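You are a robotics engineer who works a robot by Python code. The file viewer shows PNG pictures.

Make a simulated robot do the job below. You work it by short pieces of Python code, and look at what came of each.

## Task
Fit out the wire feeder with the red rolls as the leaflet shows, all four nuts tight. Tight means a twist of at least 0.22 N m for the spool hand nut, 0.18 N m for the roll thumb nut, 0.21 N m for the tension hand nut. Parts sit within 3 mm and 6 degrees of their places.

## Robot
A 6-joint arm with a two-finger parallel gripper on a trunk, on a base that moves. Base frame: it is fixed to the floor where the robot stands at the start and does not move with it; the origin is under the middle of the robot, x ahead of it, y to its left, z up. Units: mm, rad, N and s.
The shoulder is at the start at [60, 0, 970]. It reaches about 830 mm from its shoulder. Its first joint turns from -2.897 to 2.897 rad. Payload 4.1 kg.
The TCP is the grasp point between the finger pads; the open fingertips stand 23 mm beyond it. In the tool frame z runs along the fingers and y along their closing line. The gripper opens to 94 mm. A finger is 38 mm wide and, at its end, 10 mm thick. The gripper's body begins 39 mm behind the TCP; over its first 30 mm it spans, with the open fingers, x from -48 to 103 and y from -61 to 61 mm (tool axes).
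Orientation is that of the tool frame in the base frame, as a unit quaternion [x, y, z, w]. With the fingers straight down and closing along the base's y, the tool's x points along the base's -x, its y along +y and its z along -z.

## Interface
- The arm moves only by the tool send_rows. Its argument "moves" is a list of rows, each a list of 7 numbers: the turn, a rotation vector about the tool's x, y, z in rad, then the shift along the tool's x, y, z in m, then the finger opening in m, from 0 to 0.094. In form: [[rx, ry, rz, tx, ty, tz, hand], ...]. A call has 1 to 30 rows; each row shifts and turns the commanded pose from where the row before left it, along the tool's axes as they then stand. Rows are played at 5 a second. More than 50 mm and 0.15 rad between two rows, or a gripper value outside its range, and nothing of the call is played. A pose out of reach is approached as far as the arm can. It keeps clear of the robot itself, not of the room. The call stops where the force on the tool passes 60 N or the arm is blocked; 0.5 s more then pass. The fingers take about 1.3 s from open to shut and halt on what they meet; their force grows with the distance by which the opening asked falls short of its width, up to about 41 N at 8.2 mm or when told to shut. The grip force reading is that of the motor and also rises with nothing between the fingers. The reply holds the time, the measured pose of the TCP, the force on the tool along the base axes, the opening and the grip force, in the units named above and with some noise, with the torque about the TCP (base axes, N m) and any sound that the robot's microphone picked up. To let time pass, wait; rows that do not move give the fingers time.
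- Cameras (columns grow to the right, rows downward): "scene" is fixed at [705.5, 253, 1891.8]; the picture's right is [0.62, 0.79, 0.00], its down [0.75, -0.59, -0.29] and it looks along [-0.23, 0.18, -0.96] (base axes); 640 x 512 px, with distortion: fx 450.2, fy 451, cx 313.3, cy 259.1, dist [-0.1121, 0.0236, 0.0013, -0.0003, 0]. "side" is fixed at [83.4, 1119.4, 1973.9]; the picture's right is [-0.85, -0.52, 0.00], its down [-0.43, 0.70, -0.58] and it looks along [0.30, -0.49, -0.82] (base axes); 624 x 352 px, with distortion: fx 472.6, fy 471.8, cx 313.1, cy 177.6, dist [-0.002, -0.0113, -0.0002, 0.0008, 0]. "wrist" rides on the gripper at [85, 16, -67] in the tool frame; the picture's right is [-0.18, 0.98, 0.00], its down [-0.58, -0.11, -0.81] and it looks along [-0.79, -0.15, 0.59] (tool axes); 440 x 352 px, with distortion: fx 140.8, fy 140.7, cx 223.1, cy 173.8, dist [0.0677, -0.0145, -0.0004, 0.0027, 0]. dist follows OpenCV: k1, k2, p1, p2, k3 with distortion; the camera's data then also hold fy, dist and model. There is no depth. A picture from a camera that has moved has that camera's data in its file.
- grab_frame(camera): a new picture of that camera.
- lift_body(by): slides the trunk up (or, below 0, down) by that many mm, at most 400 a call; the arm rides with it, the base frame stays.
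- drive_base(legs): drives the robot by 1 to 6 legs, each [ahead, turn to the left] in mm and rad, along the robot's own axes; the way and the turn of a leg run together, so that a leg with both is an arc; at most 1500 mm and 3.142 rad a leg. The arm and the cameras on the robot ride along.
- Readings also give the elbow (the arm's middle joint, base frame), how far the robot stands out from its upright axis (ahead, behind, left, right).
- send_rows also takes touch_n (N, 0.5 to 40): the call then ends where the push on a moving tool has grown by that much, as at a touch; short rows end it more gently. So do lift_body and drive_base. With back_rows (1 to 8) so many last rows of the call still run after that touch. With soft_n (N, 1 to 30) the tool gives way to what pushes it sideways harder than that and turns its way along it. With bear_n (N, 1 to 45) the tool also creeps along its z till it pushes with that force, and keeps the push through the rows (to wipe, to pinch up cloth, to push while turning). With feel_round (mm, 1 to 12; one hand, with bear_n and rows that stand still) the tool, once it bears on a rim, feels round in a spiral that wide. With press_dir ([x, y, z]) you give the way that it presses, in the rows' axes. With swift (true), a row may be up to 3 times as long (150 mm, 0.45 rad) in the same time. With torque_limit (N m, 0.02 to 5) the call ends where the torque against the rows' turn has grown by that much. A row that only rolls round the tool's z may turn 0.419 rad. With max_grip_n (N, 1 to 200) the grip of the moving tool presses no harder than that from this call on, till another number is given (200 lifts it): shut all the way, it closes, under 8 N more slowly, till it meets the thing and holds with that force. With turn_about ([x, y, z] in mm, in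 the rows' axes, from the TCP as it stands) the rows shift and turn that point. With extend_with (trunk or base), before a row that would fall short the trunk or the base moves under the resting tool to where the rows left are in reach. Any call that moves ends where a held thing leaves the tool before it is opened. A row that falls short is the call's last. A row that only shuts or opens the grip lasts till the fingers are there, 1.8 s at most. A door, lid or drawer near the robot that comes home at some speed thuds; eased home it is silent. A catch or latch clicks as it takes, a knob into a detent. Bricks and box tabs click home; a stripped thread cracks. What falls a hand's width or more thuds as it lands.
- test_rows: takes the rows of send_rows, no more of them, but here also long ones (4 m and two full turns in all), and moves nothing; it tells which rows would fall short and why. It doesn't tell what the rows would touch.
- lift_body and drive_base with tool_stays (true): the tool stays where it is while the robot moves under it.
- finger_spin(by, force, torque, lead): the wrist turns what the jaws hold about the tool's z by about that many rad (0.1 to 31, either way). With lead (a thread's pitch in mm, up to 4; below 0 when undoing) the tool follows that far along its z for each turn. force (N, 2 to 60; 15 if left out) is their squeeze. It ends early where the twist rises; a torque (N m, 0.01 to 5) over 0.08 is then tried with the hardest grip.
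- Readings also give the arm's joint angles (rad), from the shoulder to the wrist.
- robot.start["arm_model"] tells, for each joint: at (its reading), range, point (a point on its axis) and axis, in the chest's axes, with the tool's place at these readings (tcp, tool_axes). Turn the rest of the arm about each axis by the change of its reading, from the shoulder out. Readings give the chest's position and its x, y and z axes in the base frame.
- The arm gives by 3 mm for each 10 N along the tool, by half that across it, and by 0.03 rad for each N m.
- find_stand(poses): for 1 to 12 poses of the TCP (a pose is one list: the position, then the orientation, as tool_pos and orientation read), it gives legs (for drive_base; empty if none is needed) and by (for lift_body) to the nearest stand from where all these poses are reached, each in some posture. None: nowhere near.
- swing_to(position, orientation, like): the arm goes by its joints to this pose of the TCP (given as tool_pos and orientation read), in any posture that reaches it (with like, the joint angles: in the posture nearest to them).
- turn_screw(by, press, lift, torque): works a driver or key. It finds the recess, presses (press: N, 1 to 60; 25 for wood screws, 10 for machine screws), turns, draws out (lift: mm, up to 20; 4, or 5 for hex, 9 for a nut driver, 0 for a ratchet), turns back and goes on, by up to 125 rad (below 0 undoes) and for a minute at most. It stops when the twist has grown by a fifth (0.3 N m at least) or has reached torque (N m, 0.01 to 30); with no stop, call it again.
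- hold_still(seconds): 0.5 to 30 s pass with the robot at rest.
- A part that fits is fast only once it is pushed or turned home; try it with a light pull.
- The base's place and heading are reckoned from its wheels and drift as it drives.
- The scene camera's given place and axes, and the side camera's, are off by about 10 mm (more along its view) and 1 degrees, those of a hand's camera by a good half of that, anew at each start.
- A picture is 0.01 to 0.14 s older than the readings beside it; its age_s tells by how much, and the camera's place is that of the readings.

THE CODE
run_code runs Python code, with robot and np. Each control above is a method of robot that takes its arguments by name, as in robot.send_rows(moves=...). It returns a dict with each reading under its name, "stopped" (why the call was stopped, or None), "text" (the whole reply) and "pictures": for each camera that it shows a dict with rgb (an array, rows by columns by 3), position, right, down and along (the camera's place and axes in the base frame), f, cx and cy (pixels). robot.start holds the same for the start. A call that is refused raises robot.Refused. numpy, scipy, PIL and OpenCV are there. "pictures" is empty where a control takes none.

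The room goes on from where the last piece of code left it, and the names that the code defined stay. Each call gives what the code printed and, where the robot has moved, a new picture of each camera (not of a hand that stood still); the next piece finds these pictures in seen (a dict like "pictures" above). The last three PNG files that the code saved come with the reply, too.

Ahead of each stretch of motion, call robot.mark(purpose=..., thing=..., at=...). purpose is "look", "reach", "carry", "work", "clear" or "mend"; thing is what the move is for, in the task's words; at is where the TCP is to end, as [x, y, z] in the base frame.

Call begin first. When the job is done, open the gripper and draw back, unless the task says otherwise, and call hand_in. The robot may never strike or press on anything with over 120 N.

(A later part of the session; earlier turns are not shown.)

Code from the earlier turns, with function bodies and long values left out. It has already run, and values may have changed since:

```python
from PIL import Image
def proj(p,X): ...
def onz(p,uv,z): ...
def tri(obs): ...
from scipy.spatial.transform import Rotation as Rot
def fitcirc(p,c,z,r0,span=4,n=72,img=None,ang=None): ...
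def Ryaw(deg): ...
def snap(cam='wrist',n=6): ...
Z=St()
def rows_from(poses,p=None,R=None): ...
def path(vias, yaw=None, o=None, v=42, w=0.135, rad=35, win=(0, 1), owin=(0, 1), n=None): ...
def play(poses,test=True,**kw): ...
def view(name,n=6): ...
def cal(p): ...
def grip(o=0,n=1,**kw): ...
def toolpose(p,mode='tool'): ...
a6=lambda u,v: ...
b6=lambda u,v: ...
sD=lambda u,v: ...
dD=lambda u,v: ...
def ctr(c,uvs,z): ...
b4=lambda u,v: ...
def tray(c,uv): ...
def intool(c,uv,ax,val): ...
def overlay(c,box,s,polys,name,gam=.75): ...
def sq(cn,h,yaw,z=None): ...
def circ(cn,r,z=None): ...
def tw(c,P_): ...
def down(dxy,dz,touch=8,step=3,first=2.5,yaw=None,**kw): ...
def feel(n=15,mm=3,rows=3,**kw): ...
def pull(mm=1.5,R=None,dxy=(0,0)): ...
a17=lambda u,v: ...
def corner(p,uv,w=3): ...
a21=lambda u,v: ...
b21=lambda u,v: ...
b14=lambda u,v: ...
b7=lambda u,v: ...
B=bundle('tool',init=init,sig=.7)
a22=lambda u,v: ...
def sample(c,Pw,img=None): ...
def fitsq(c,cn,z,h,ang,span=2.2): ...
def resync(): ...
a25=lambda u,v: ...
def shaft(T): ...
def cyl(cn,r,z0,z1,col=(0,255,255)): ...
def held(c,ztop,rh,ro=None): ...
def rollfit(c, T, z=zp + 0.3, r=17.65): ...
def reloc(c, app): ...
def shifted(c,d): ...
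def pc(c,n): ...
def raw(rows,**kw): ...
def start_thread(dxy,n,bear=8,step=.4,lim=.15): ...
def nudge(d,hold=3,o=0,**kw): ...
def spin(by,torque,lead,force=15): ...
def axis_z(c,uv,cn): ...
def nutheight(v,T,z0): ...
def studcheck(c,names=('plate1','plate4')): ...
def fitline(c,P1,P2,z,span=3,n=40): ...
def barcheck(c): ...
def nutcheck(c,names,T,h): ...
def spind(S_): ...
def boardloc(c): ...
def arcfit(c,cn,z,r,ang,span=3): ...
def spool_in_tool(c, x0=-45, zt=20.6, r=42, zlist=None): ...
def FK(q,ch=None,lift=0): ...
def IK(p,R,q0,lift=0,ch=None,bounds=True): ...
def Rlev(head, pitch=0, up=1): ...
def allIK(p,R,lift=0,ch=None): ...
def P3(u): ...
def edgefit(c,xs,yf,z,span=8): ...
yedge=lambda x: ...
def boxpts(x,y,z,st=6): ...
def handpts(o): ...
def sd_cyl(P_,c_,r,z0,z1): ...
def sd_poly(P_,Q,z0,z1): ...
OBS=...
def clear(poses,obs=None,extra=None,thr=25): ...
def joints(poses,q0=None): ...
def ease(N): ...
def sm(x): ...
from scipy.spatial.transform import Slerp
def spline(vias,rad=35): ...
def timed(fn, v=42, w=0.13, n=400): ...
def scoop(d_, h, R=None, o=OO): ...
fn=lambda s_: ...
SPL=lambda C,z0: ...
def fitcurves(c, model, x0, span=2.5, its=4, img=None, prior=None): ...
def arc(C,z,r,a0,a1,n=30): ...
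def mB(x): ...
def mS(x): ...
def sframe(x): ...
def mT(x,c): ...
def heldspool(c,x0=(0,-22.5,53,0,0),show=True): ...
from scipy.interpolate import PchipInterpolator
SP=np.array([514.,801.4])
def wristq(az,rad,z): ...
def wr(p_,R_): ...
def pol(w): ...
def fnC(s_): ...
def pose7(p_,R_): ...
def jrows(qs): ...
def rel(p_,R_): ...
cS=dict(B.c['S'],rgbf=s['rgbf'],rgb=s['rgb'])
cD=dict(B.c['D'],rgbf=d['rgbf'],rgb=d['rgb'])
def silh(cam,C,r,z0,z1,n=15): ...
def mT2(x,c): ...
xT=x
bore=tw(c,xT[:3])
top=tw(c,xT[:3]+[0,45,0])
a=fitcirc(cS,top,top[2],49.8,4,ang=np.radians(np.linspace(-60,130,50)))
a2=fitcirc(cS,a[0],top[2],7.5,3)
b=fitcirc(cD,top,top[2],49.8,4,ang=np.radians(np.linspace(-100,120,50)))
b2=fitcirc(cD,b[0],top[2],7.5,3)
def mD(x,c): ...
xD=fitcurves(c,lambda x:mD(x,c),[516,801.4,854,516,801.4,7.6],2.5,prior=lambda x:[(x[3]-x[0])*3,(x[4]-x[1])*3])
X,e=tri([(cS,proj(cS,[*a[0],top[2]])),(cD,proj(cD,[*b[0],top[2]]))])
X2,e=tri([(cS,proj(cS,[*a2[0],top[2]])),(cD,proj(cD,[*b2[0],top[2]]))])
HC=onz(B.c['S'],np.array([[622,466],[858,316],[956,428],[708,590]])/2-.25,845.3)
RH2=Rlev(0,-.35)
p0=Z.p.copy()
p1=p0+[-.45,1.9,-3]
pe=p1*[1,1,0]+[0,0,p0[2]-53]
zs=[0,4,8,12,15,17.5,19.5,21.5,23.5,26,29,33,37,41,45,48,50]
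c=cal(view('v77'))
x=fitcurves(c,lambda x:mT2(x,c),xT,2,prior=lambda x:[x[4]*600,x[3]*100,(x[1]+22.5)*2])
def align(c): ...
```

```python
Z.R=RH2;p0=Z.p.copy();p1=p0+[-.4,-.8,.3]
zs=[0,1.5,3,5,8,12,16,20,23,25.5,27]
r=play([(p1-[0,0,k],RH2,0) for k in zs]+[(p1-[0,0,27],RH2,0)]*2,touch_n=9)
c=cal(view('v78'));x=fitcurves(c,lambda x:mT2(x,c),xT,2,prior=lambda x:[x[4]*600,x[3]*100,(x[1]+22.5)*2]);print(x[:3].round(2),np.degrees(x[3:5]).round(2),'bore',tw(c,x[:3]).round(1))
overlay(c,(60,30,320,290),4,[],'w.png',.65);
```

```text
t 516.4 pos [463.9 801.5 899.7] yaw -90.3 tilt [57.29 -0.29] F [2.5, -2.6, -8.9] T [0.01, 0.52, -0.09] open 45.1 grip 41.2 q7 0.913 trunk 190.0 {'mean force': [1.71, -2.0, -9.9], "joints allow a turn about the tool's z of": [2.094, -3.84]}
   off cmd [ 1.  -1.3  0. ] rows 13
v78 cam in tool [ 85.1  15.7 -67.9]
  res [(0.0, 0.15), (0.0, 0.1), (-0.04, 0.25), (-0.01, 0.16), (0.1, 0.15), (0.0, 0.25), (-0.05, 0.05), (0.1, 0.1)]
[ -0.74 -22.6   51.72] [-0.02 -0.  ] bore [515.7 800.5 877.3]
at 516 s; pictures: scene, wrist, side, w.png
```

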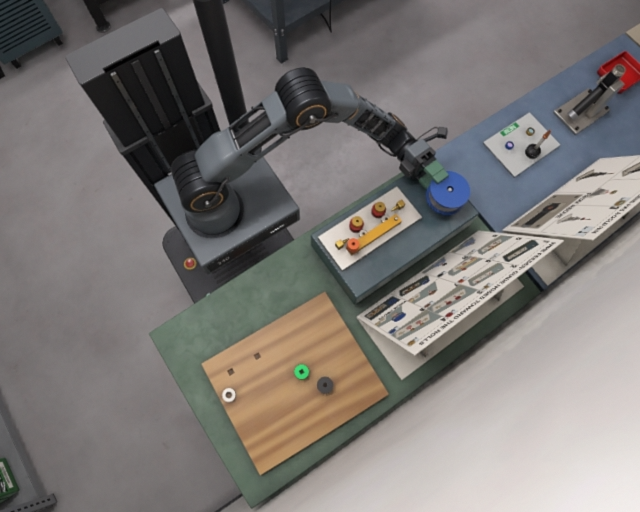

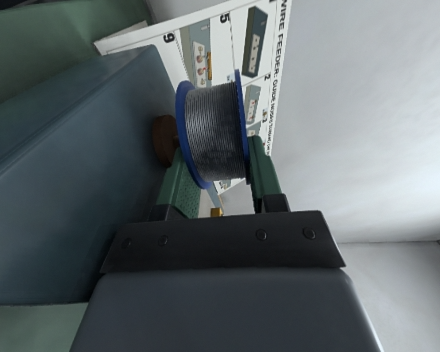

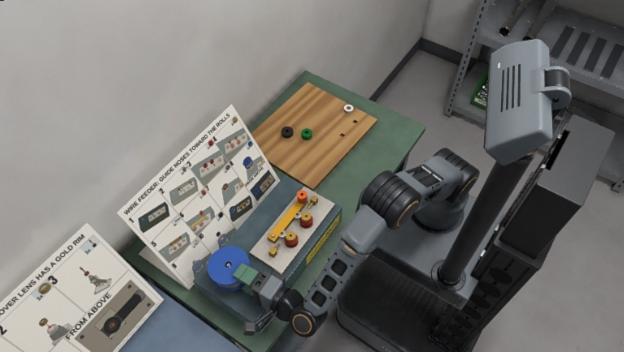

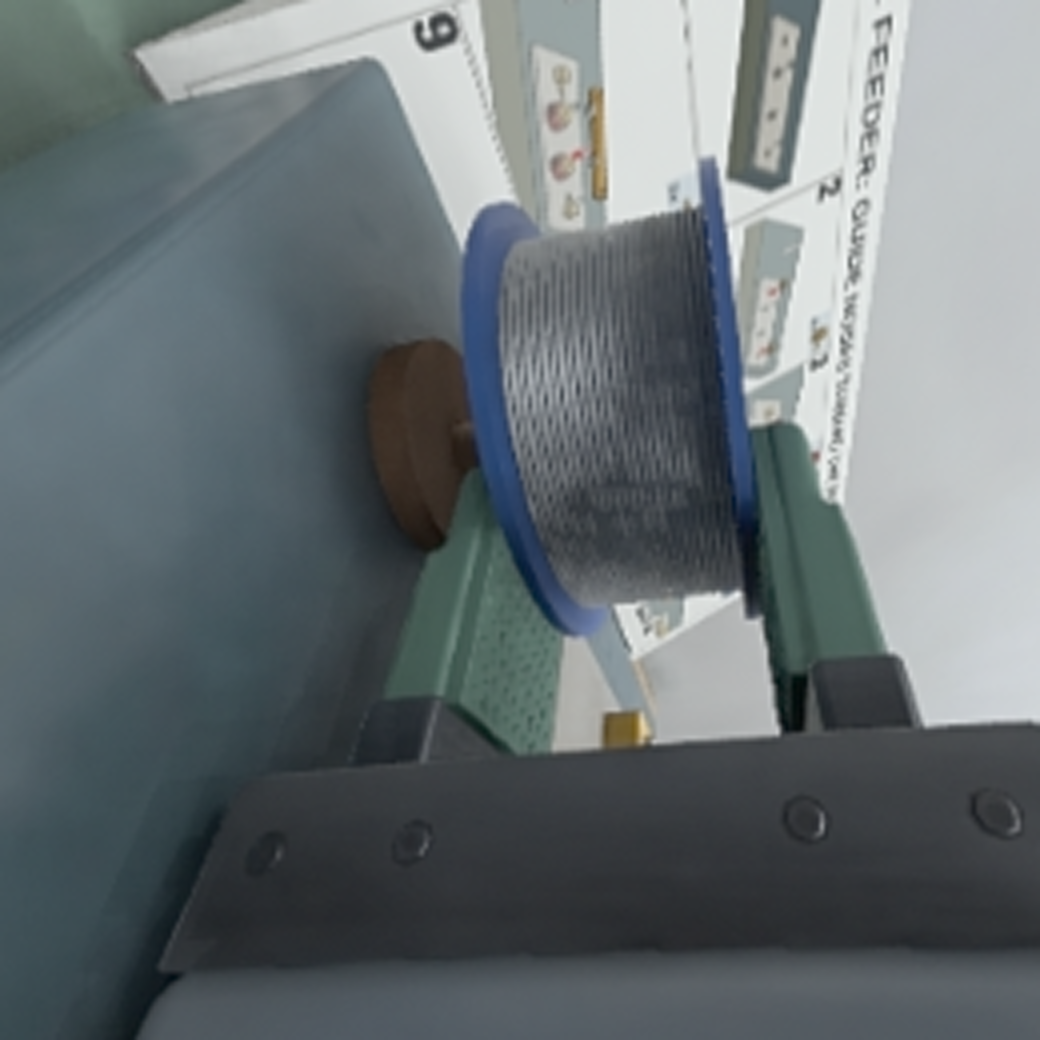

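```python
ac=np.degrees(np.arctan2(*(c['position'][:2]-SP)[::-1]));bo=tw(c,x[:3])
m=lambda y:[arc(bo+[y[0],y[1],0],y[2],27.5,ac-100,ac+50,40),arc(bo+[y[0],y[1],0],y[2]-8,27.5,ac-65,ac+45,25)]
y=fitcurves(c,m,[0,0,853.5],2.5,prior=lambda y:[y[0]*2,y[1]*2]);print(y.round(2),'pad above housing',bo[2]-(y[2]-8))
overlay(c,(130,90,210,190),10,[(np.r_[q,q[::-1]],(255,255,0)) for q in m(y)],'w.png',.5);
s=snap('scene',8);cS=dict(B.c['S'],rgbf=s['rgbf'],rgb=s['rgb']);d=snap('side',8);cD=dict(B.c['D'],rgbf=d['rgbf'],rgb=d['rgb'])
top=bo+[0,0,44]
a=fitcirc(cS,top,top[2],49.8,4,ang=np.radians(np.linspace(-60,130,50)));b=fitcirc(cD,top,top[2],49.8,4,ang=np.radians(np.linspace(-100,120,50)))
print('top',tri([(cS,proj(cS,[*a[0],top[2]])),(cD,proj(cD,[*b[0],top[2]]))]))
```

```text
res [(-0.1, 0.18), (-0.02, 0.22)]
[ -0.01   0.42 852.65] pad above housing 32.63255651927295
top (array([515.17357907, 801.64390944, 921.16543859]), [0.3, 0.3])
at 516 s; pictures: w.png
```

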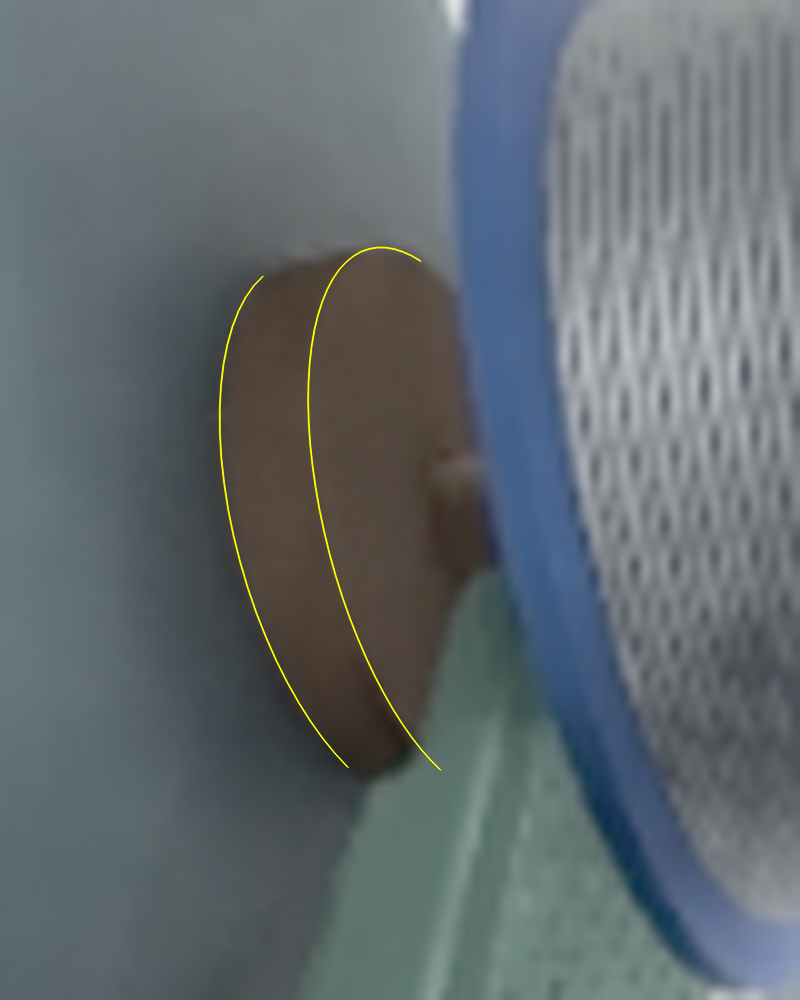

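```python
tip0=Z.p+Z.R@np.array([0,-22.55,23]);o0=45.1
def unscoop(dd,dh,th,o):
    R_=Rlev(0,th);return tip0+[-dd,0,-dh]-R_@np.array([0,-o/2,23.]),R_,o
poses=[(Z.p,Z.R,55)]
for k in(.15,.35,.55,.75,.9,1):
    poses.append(unscoop(5*min(1,k*1.5),4.95+(20-4.95)*k,-.35+8.35*k,55+21*k))
poses+=[poses[-1]]*3
print([round(p_[2],1) for p_,_,_ in poses]);clear(poses,dict(disc=lambda P_:sd_cyl(P_,bo-[1,0,0],27.5,845,853.3)),thr=12)
r=play(poses)
c=cal(view('v79'));overlay(c,(60,30,320,290),4,[],'w.png',.6);
```

```text
[np.float64(899.7), np.float64(899.5), np.float64(899.2), np.float64(898.9), np.float64(898.6), np.float64(898.3), np.float64(898.1), np.float64(898.1), np.float64(898.1), np.float64(898.1)]
{('fing', 'housing'): (1.9, 9), ('body', 'housing'): (2.0, 0), ('fing', 'disc'): (5.7, 2)}
t 519.4 pos [465.7 803.3 897.8] yaw -90.2 tilt [56.74 -0.19] F [1.9, -0.5, -6.2] T [-0.03, -0.08, -0.02] open 76.7 grip 2.6 q7 0.85 trunk 190.0 {'mean force': [2.06, 0.19, -6.39], "joints allow a turn about the tool's z of": [2.094, -3.84]}
   off cmd [ 2.2  0.5 -0.3] rows 10
v79 cam in tool [ 84.8  15.4 -68.1]
at 519 s; pictures: scene, wrist, side, w.png
```

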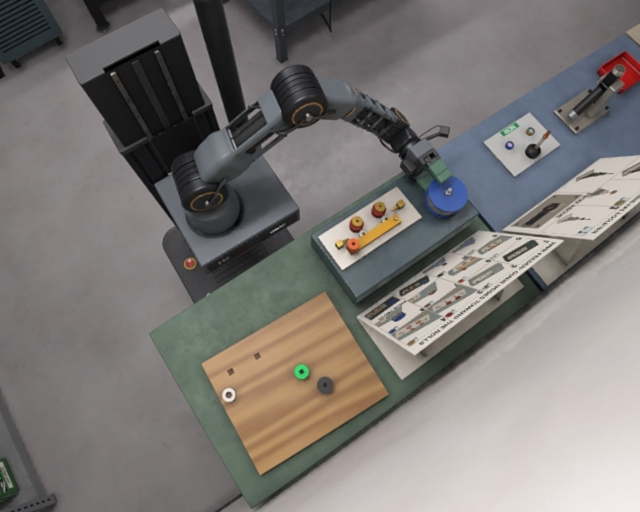

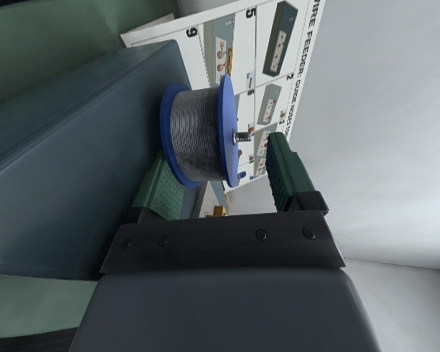

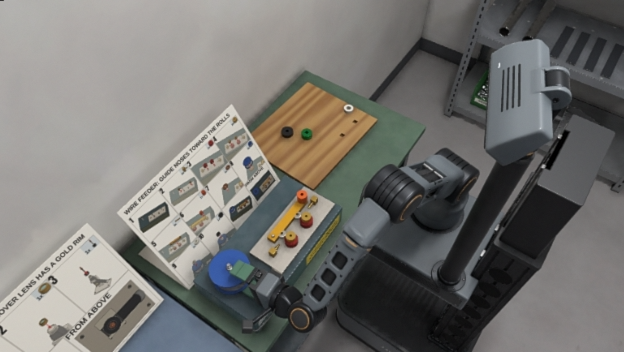

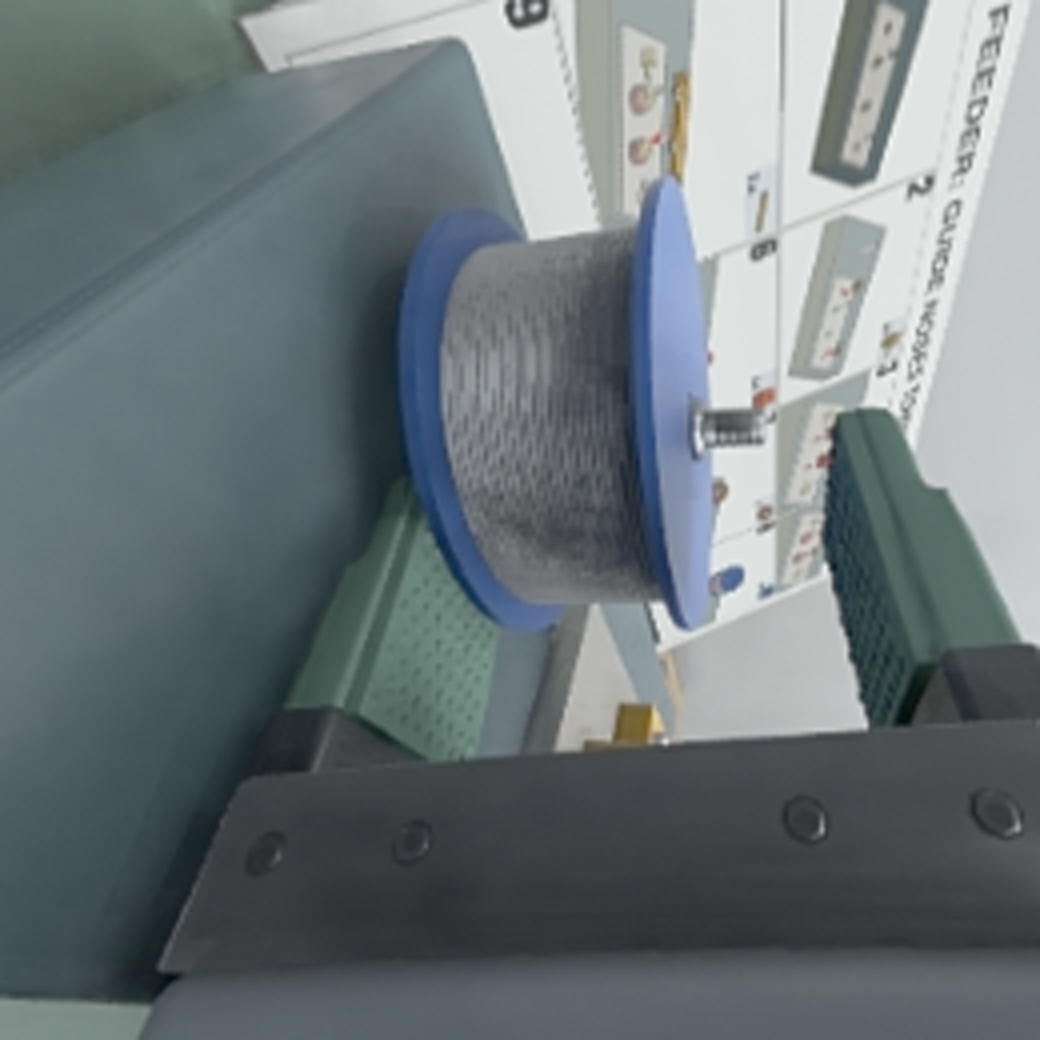

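```python
p0=Z.p.copy();ds=[2,5,8,11,14,17,20,24,28,30]
robot.mark(purpose='clear',thing='blue spool',at=[float(x) for x in p0-[30,0,0]])
r=play([(p0-[k,0,0],Z.R,76) for k in ds]+[(p0-[30,0,0],Z.R,76)]*2)
c=cal(view('v80'));ac=np.degrees(np.arctan2(*(c['position'][:2]-SP)[::-1]))
def mS(x): return [arc(x,x[2]+2.8,50,ac-60,ac+30),arc(x,x[2]+45.1,50,ac-55,ac+55),arc(x,x[2]+45.1,50,ac+100,ac+165,20),arc(x,x[2]+45.1,50,ac+195,ac+260,20)]+silh(c,x,42.8,x[2]+10,x[2]+35)
xS=fitcurves(c,mS,[516,802,853.3],2.5);print(xS.round(2))
overlay(c,(110,40,280,200),7,[(np.r_[q,q[::-1]],(255,255,0)) for q in mS(xS)],'w.png',.6);
s=snap('scene',8);cS=dict(B.c['S'],rgbf=s['rgbf'],rgb=s['rgb']);d=snap('side',8);cD=dict(B.c['D'],rgbf=d['rgbf'],rgb=d['rgb'])
top=np.r_[515,801.4,898]
a=fitcirc(cS,top,top[2],49.8,4,ang=np.radians(np.linspace(-60,130,50)));b=fitcirc(cD,top,top[2],49.8,4,ang=np.radians(np.linspace(-100,120,50)))
print('top',tri([(cS,proj(cS,[*a[0],top[2]])),(cD,proj(cD,[*b[0],top[2]]))]))
```

```text
t 523.0 pos [432.9 804.2 898.7] yaw -90.0 tilt [56.69 -0.08] F [-0.5, -0.9, -0.4] T [-0.01, 0.0, -0.04] open 75.7 grip 0.0 q7 0.857 trunk 190.0 {'mean force': [-0.03, -0.15, 0.01], "joints allow a turn about the tool's z of": [2.094, -3.84]}
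   off cmd [-0.6  1.4  0.6] rows 12
v80 cam in tool [ 84.1  15.6 -66.8]
  res [(0.01, 0.11), (-0.09, 0.1), (-0.1, 0.1), (0.05, 0.15), (0.0, 0.1), (0.1, 0.1)]
[516.09 801.3  852.72]
top (array([515.71207261, 801.2693213 , 897.31646408]), [0.5, 0.5])
at 523 s; pictures: scene, wrist, side, w.png
```

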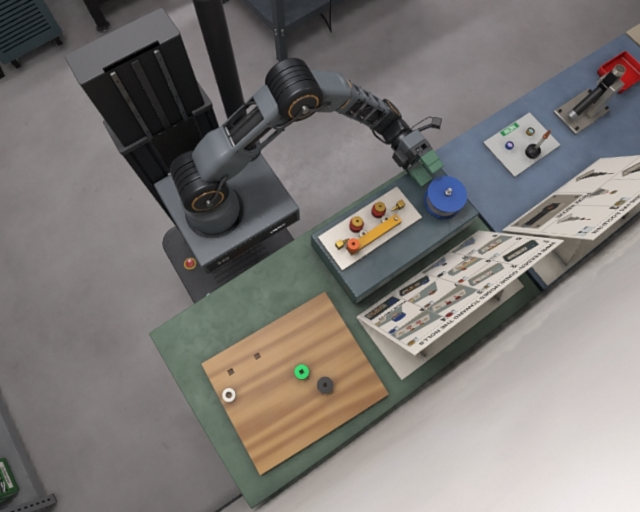

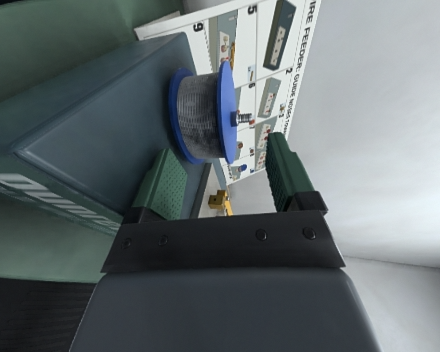

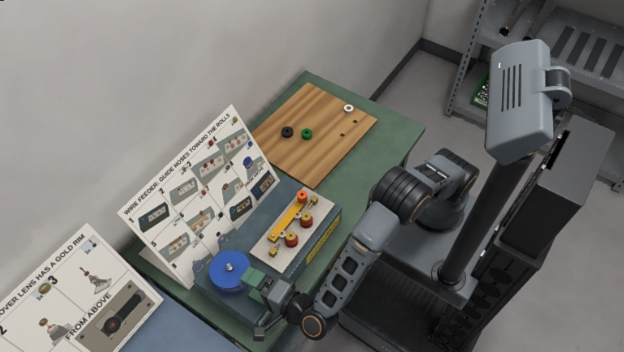

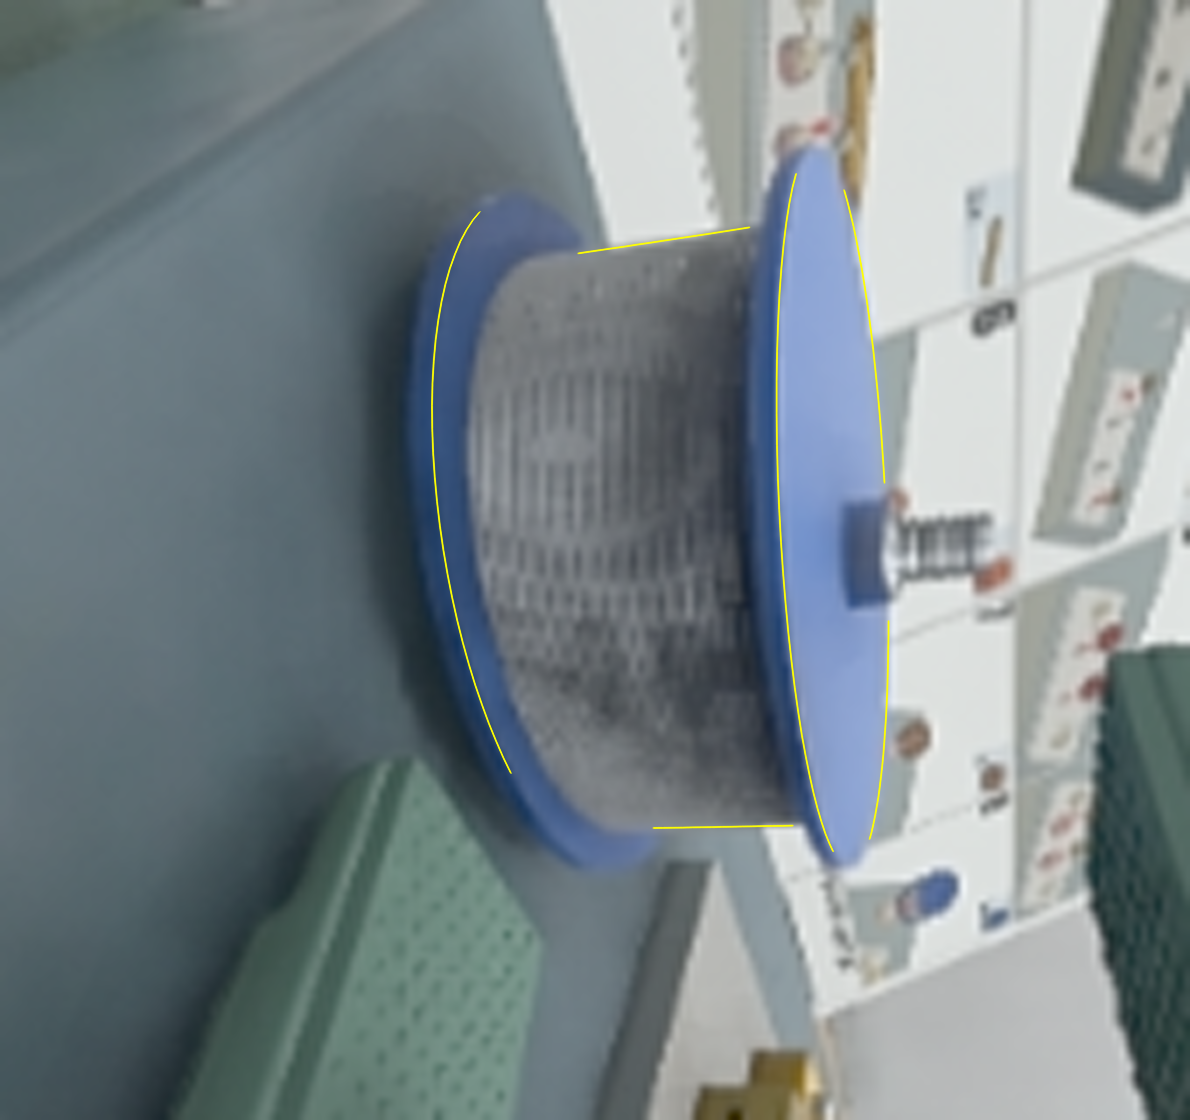

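```python
SPX=np.array([515.,801.4])
OBS['spool']=lambda P_:sd_cyl(P_,SPX,50,853,897.7);OBS['stud']=lambda P_:sd_cyl(P_,SPX,8,845,919.3)
qa=np.array(Z.r['joint angles']);pA,RA,_=FK(qa);print(qa,(pA-Z.p).round(1),np.degrees(Rot.from_matrix(RA@Z.R.T).as_rotvec()).round(2))
k1=IK(np.array([425,795,975.]),Rlev(3,13),qa)[0]
x=wristq(38,320,1140);k2=np.array([x[0],x[1],0,x[2],.95,0,.6])
PW=np.r_[B.P['white'][:2],826.];YW=-45.
k3=IK(np.array([545,290,925.]),Rot.from_rotvec([.12,-.08,0]).as_matrix()@Ryaw(-35),[0,.3,0,1.9,.1,.9,.4])[0]
k4=IK(PW+[-2,18,42],Ryaw(YW),k3)[0];k5=IK(PW,Ryaw(YW),k4)[0]
K=np.array([qa,k1,k2,k3,k4,k5]);print(K.round(2))
tk=np.r_[0,np.cumsum([90,330,380,230,50])];tk=tk/tk[-1];cj=PchipInterpolator(tk,K)
def fnJ(s_):
    p_,R_,_=FK(cj(s_));pr,Rr,_=rel(p_,R_);b=sm((s_-.6)/.3)
    return pr*(1-b)+p_*b,Slerp([0,1],Rot.from_matrix([Rr,R_]))(b).as_matrix(),76+(50-76)*sm((s_-.2)/.4)
poses=timed(fnJ,v=48,w=.135,n=300);print(len(poses))
rw=np.array(rows_from(poses));print(np.linalg.norm(rw[:,:3],axis=1).round(2),(np.linalg.norm(rw[:,3:6],axis=1)*1e3).round(0))
for p_,R_,o in poses[::2]: print(p_.round(0),'head %.0f pitch %.0f'%(np.degrees(np.arctan2(R_[1,2],R_[0,2])),-np.degrees(np.arcsin(R_[2,2]))))
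clear(poses,thr=60)
if len(poses)<=30: print(robot.test_rows(moves=rows_from(poses))['text'])
```

```text
[-1.435  0.813  0.     1.628  1.508 -1.326  0.857] [ 0.   2.1 -0.1] [-0.35  0.4   0.03]
[[-1.44  0.81  0.    1.63  1.51 -1.33  0.86]
 [-1.44  0.58  0.    1.72  1.58 -1.23  0.7 ]
 [-0.73 -0.07  0.    2.19  0.95  0.    0.6 ]
 [ 0.06  0.16  0.    2.05  0.17  0.87  0.37]
 [ 0.41  0.5   0.    1.74  0.    0.9   0.3 ]
 [ 0.45  0.61  0.    1.72  0.    0.82  0.27]]
26
[0.01 0.04 0.08 0.1  0.1  0.1  0.1  0.1  0.11 0.11 0.11 0.11 0.11 0.11 0.11 0.1  0.1  0.09 0.08 0.07 0.06 0.06 0.05 0.06 0.   0.  ] [15. 33. 42. 36. 36. 36. 36. 35. 35. 34. 33. 32. 33. 34. 35. 36. 37. 39. 42. 45. 47. 47. 48. 46. 31. 12.]
[432. 801. 913.] head -0 pitch 9
[424. 791. 986.] head 5 pitch 13
[ 457.  759. 1040.] head 16 pitch 16
[ 495.  704. 1065.] head 27 pitch 19
[ 517.  638. 1059.] head 35 pitch 26
[ 536.  580. 1034.] head 40 pitch 36
[ 547.  524. 1004.] head 42 pitch 47
[550. 462. 975.] head 44 pitch 58
[547. 393. 950.] head 48 pitch 70
[544. 314. 929.] head 55 pitch 79
[556. 224. 915.] head 42 pitch 85
[572. 133. 896.] head -8 pitch 88
[572.  86. 837.] head 151 pitch 90
{('fing', 'spool'): (16.1, 0), ('fing', 'housing'): (16.6, 0), ('fing', 'white'): (20.1, 25), ('body', 'housing'): (25.9, 0), ('fing', 'board'): (29.6, 25), ('body', 'plate'): (30.4, 0), ('body', 'parts'): (39.8, 0), ('fing', 'bench'): (42.6, 25), ('fing', 'parts'): (49.5, 14), ('fing', 'plate'): (50.4, 0), ('fing', 'stud'): (54.1, 0)}
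every row is in reach
at 523 s; pictures: scene, wrist, side
```

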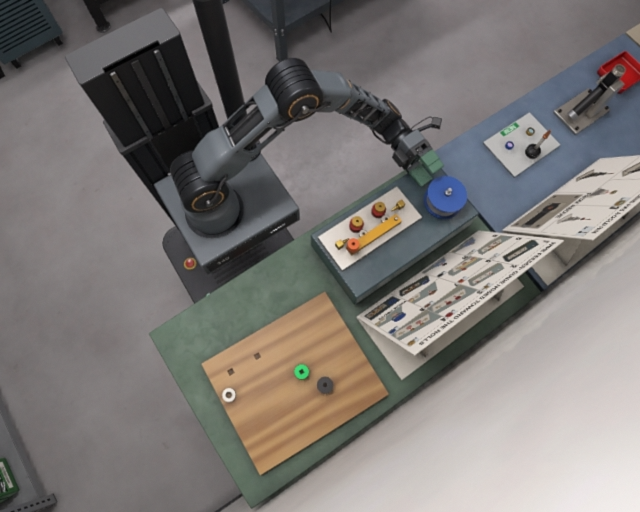

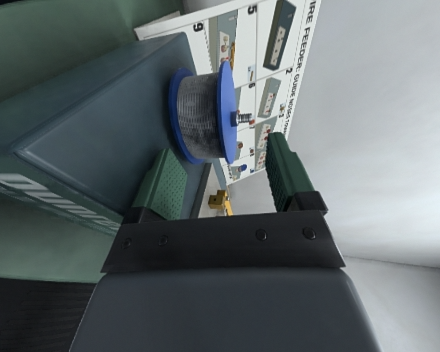

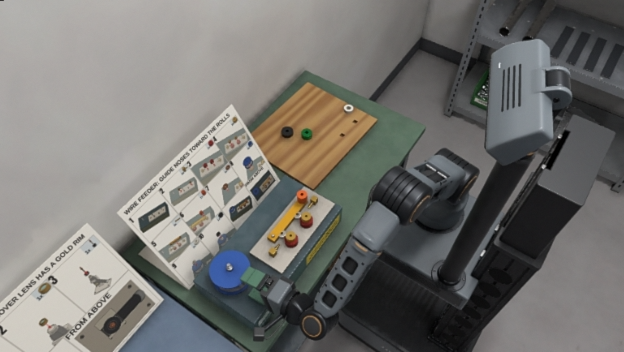

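```python
robot.mark(purpose='reach',thing='white ring',at=[float(PW[0]),float(PW[1]),798.])
r=play(poses);print(r['joint angles'])
c=cal(view('v81'))
fi=fitcirc(c,B.P['white'],785.2,8.1,3);fo=fitcirc(c,B.P['white'],785.2,16,3);print(fi,fo)
ac=np.degrees(np.arctan2(*(c['position'][:2]-fi[0])[::-1]))
mW=lambda x:[arc(x,x[2],16,0,355,60),arc(x,x[2],8.1,0,355,40),arc(x,x[2]-x[3],16,ac-60,ac+60,25)]
xW=fitcurves(c,mW,[*fi[0],785.2,12],2);print(xW.round(2),'delta',(xW[:2]-c['T_p'][:2]).round(2),'tcp above top',c['T_p'][2]-xW[2])
overlay(c,(150,60,310,220),6,[(np.r_[q,q[::-1]],(255,0,0)) for q in mW(xW)],'w.png',.8);
```

```text
t 528.8 pos [572.3  81.8 826.3] yaw -45.0 tilt [0. 0.] F [-0.4, -0.2, 0.3] T [-0.02, 0.01, 0.0] open 49.9 grip 0.2 q7 0.271 trunk 190.0 {"joints allow a turn about the tool's z of": [2.618, -3.142]}
   off cmd [-0.1 -0.6  0.3] rows 26
[0.445, 0.606, 0.0, 1.714, -0.002, 0.824, 0.271]
v81 cam in tool [ 85.3  14.9 -66.3]
(array([572.65921062,  82.7125498 ]), np.float64(8.028844275560322), np.float64(0.10431857616816398)) (array([572.57903116,  82.75642824]), np.float64(15.961377062516425), np.float64(0.09914991867934297))
  res [(0.0, 0.1), (0.0, 0.1), (0.0, 0.09)]
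[572.8   82.45 784.82  11.68] delta [0.5  0.65] tcp above top 41.478112286070655
at 529 s; pictures: scene, wrist, side, w.png
```

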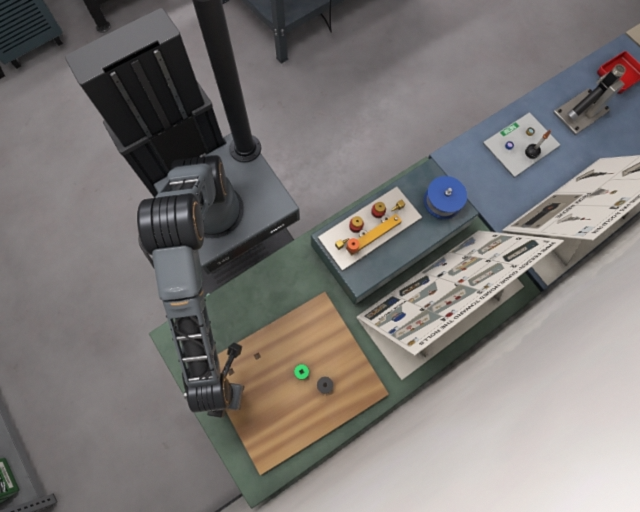

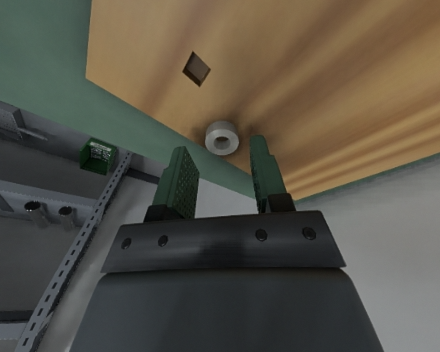

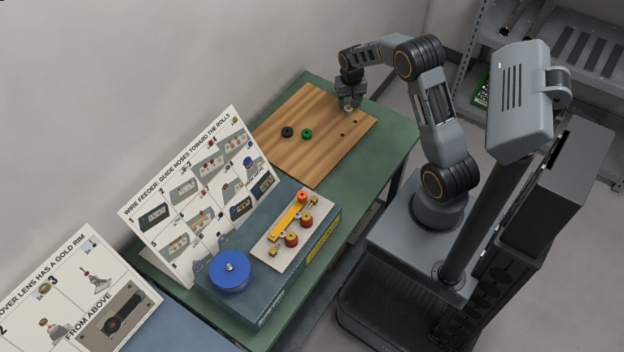

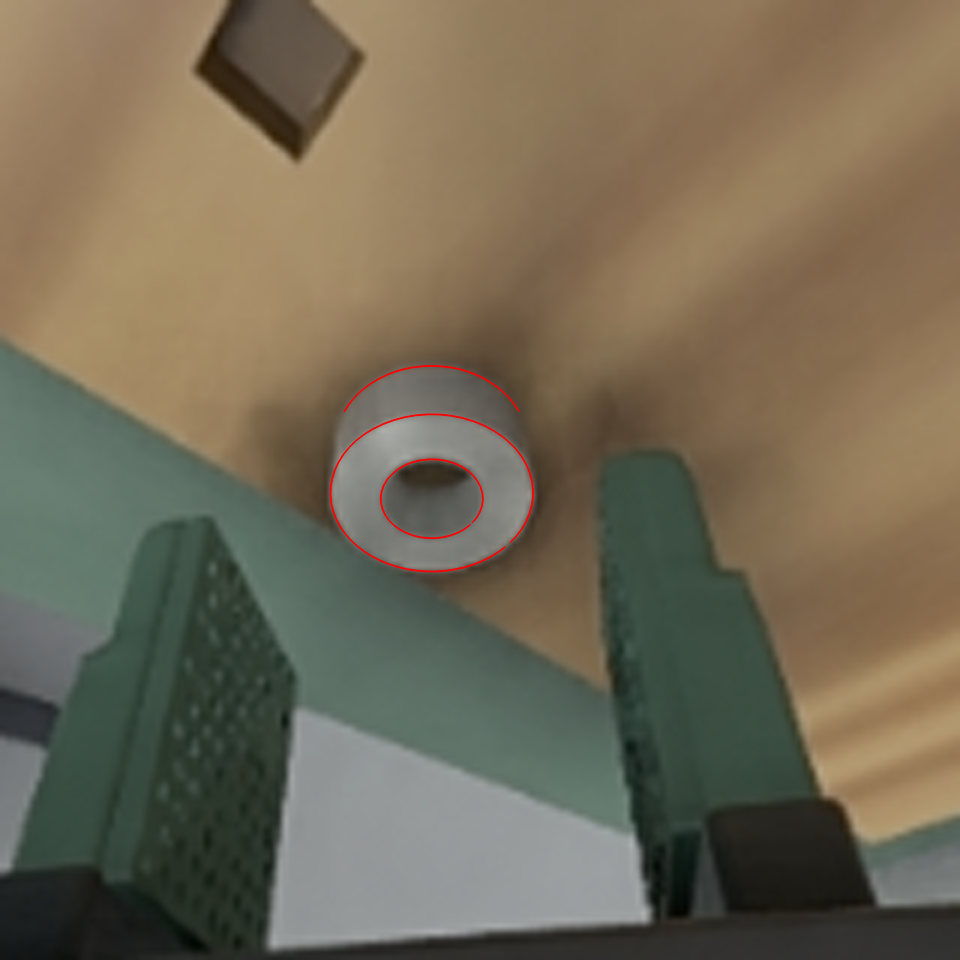

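```python
p0=Z.p.copy();pa=p0+[.5,.65,-28.1]
r=play([(p0+(pa-p0)*k,Z.R,o) for k,o in((.3,48),(.65,45),(.9,42),(1,42))])
r=grip(0,1)
c=cal(view('v82'))
ac=np.degrees(np.arctan2(*(c['position'][:2]-xW[:2])[::-1]))
mW=lambda x:[arc(x,x[2],16,ac-65,ac+65,30),arc(x,x[2],16,ac+125,ac+235,30),arc(x,x[2],8.1,0,355,40),arc(x,x[2]-11.8,16,ac-55,ac+55,25)]
xW2=fitcurves(c,mW,[*c['T_p'][:2],c['T_p'][2]-13.4],2.5);print('in tool',(c['T_R'].T@(xW2-c['T_p'])).round(2))
overlay(c,(170,90,290,210),7,[(np.r_[q,q[::-1]],(255,0,0)) for q in mW(xW2)],'w.png',.8);
```

```text
t 529.9 pos [573.6  84.1 798.2] yaw -45.0 tilt [0. 0.] F [-0.4, 0.5, 0.5] T [0.01, -0.01, 0.02] open 41.9 grip 0.1 q7 0.278 trunk 190.0 {"joints allow a turn about the tool's z of": [2.618, -3.142]}
   off cmd [0.7 1.1 0.3] rows 4
t 531.0 pos [574.1  83.7 798.5] yaw -45.0 tilt [0. 0.] F [1.1, -0.4, -0.3] T [-0.04, -0.02, 0.0] open 30.3 grip 41.8 q7 0.278 trunk 190.0 {'mean force': [0.14, -0.18, 0.27], "joints allow a turn about the tool's z of": [2.618, -3.142]}
   off cmd [1.2 0.7 0.6] rows 1
v82 cam in tool [ 84.9  14.5 -66. ]
  res [(-0.0, 0.1), (0.01, 0.2), (-0.0, 0.29), (-0.0, 0.1)]
in tool [ 0.39  0.04 12.6 ]
at 531 s; pictures: scene, wrist, side, w.png
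```

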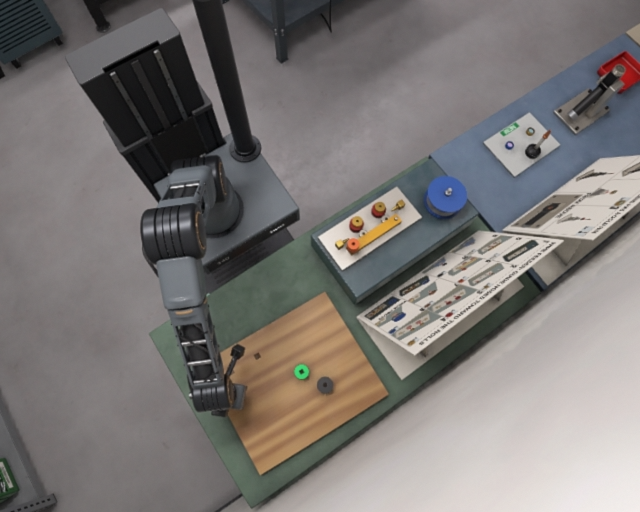

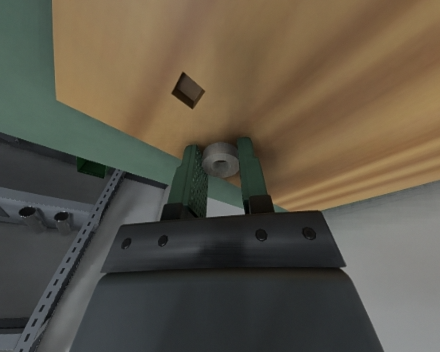

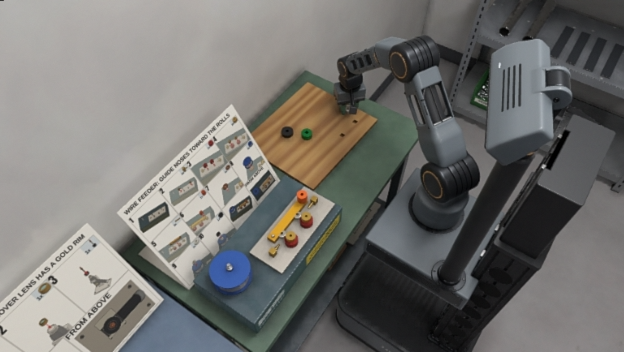

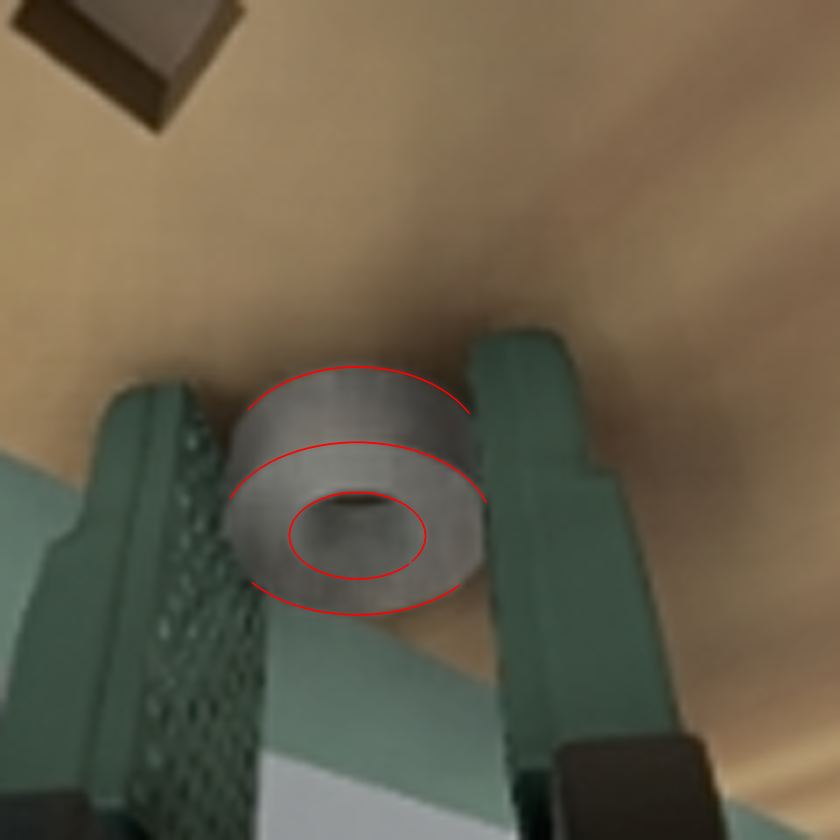

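```python
robot.mark(purpose='carry',thing='white ring',at=[514.,801.4,922.])
poses=path([Z.p+[0,4,55],(535,400,962),(514.3,801.4,972),(514.3,801.4,953)],yaw=54.,v=48,rad=45,win=(.05,.9))
th_=np.linspace(0,2*np.pi,16,endpoint=False);RP=np.c_[16*np.cos(th_),16*np.sin(th_),np.full(16,24.5)]
clear([(p_,R_,30) for p_,R_,o in poses[1:]],dict(white=None),extra=RP,thr=40)
r=play(poses)
c=cal(view('v83'));ac=np.degrees(np.arctan2(*(c['position'][:2]-SP)[::-1]))
mF=lambda x:[arc(x,x[2],50,ac-110,ac+110,60)]+[arc(x,x[2]-2.8,50,ac-50,ac+50,30)]
xF=fitcurves(c,mF,[514.3,801.4,897.7],3);print(xF.round(2),(xF[:2]-c['T_p'][:2]).round(2))
overlay(c,(130,40,310,200),7,[(np.r_[q,q[::-1]],(255,0,0)) for q in mF(xF)]+[(circ([*xF[:2],xF[2]],7.5),(255,255,0))],'w.png',.8);
```

```text
{('held', 'stud'): (11.7, 17), ('fing', 'stud'): (12.5, 17), ('held', 'spool'): (30.8, 17), ('fing', 'spool'): (32.3, 17), ('fing', 'parts'): (38.9, 9)}
t 535.4 pos [514.1 804.3 952.5] yaw 54.0 tilt [-0.41  0.3 ] F [-0.3, 0.1, -0.1] T [-0.04, 0.01, 0.0] open 30.3 grip 41.2 q7 -0.009 trunk 190.0 {"joints allow a turn about the tool's z of": [2.967, -2.967]}
   off cmd [-0.2  2.9 -0.5] rows 19
v83 cam in tool [ 86.9  17.1 -67.4]
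  res [(-0.1, 0.2), (0.29, 0.59)]
[515.8  802.05 896.8 ] [ 1.7  -2.25]
at 535 s; pictures: scene, wrist, side, w.png
```

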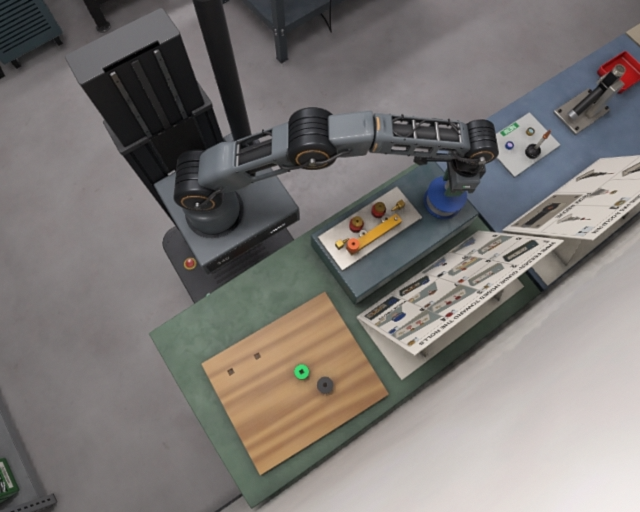

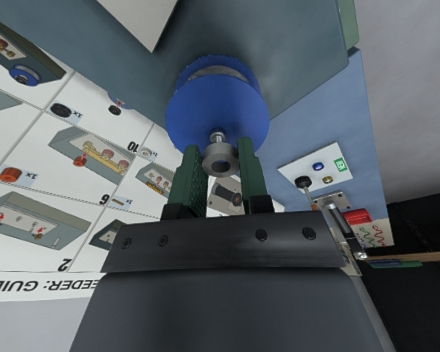

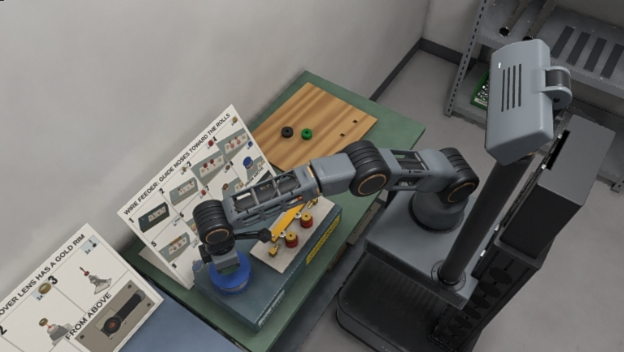

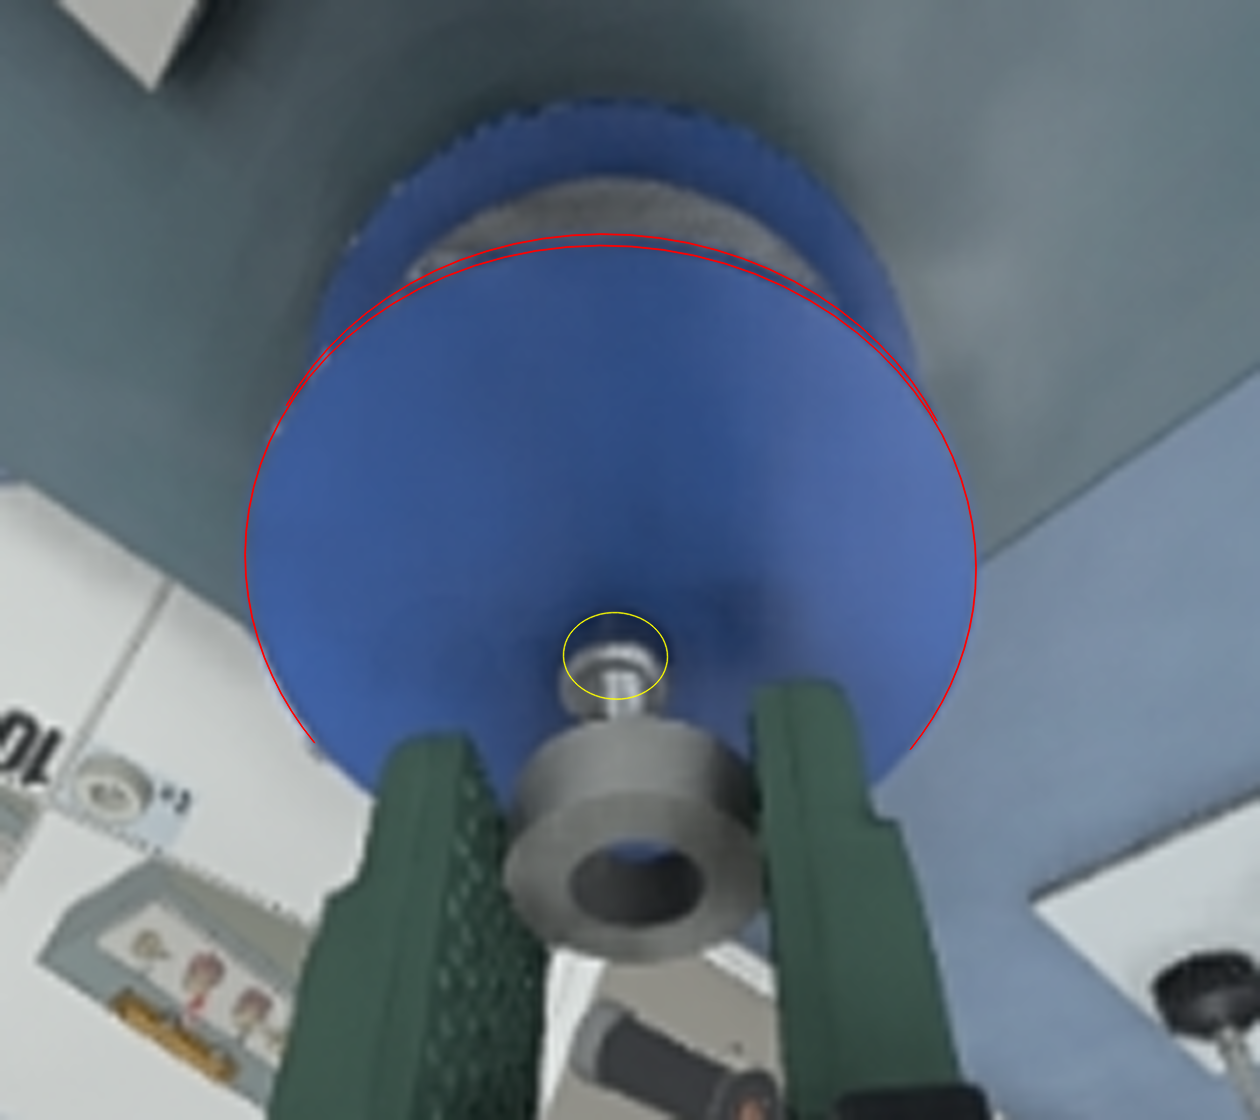

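```python
mF=lambda x:[arc(x,x[2],50,ac-112,ac-72,25),arc(x,x[2],50,ac+72,ac+112,25),arc(x,x[2]-2.8,50,ac-35,ac+35,25),arc(x,x[2]-45,50,ac-45,ac+45,25)]
xF=fitcurves(c,mF,[515.3,801.6,897.3],2.5);print(xF.round(2))
mP=lambda x:[arc(x,xF[2]+5,7.5,ac-115,ac-65,10),arc(x,xF[2]+5,7.5,ac+65,ac+115,10)]
xP=fitcurves(c,mP,xF[:2],1.5,prior=lambda x:(x-xF[:2])*.7);print(xP.round(2))
rb=tw(c,[.4,0,24.4]);dl=xP-rb[:2];gap=rb[2]-xF[2];print('delta',dl.round(2),'gap',gap)
assert np.linalg.norm(dl)<4.5
p0=Z.p.copy();p1=p0+[dl[0],dl[1],-3];zs=np.r_[0,4,8,12,16,19,21.5,23.5,25.5,27,28.5,30,31.5]*(gap-3)/28.5
r=play([(p1-[0,0,k],Z.R,0) for k in zs],touch_n=6)
c=cal(view('v84'));xF=fitcurves(c,mF,xF,2.5);rb=tw(c,[.4,0,24.4]);print(xF.round(2),rb.round(2),'sank',p0[2]-Z.p[2])
overlay(c,(130,40,310,220),6,[(np.r_[q,q[::-1]],(255,0,0)) for q in mF(xF)],'w.png',.8);
```

```text
res [(0.0, 0.1), (-0.01, 0.11), (-0.3, 0.6), (0.4, 0.49)]
[516.06 802.38 896.82]
  res [(-0.09, 0.15), (-0.06, 0.06)]
[517.32 802.9 ]
delta [ 3.62 -1.18] gap 31.27997458418008
t 537.7 pos [516.9 800.7 929.8] yaw 54.0 tilt [-0.41  0.3 ] F [-0.9, 1.0, 0.1] T [-0.02, -0.01, 0.0] open 30.3 grip 41.0 q7 -0.017 trunk 190.0 {'stopped': "stopped in row 9: the force on the tool changed by as much as was asked; the commanded pose now lies on the row's line, as far along as the tool got", "joints allow a turn about the tool's z of": [2.967, -2.967], 'stopped in row 9': "the force on the tool changed by as much as was asked; the commanded pose now lies on the row's line, as far along as the tool got"}
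   off cmd [0. 0. 0.] rows 13
v84 cam in tool [ 84.   15.3 -67.7]
  res [(-0.1, 0.1), (-0.0, 0.1), (-0.3, 0.5), (0.6, 0.6)]
[514.16 801.92 896.48] [516.49 800.48 905.4 ] sank 23.200000000000045
at 538 s; pictures: scene, wrist, side, w.png
```

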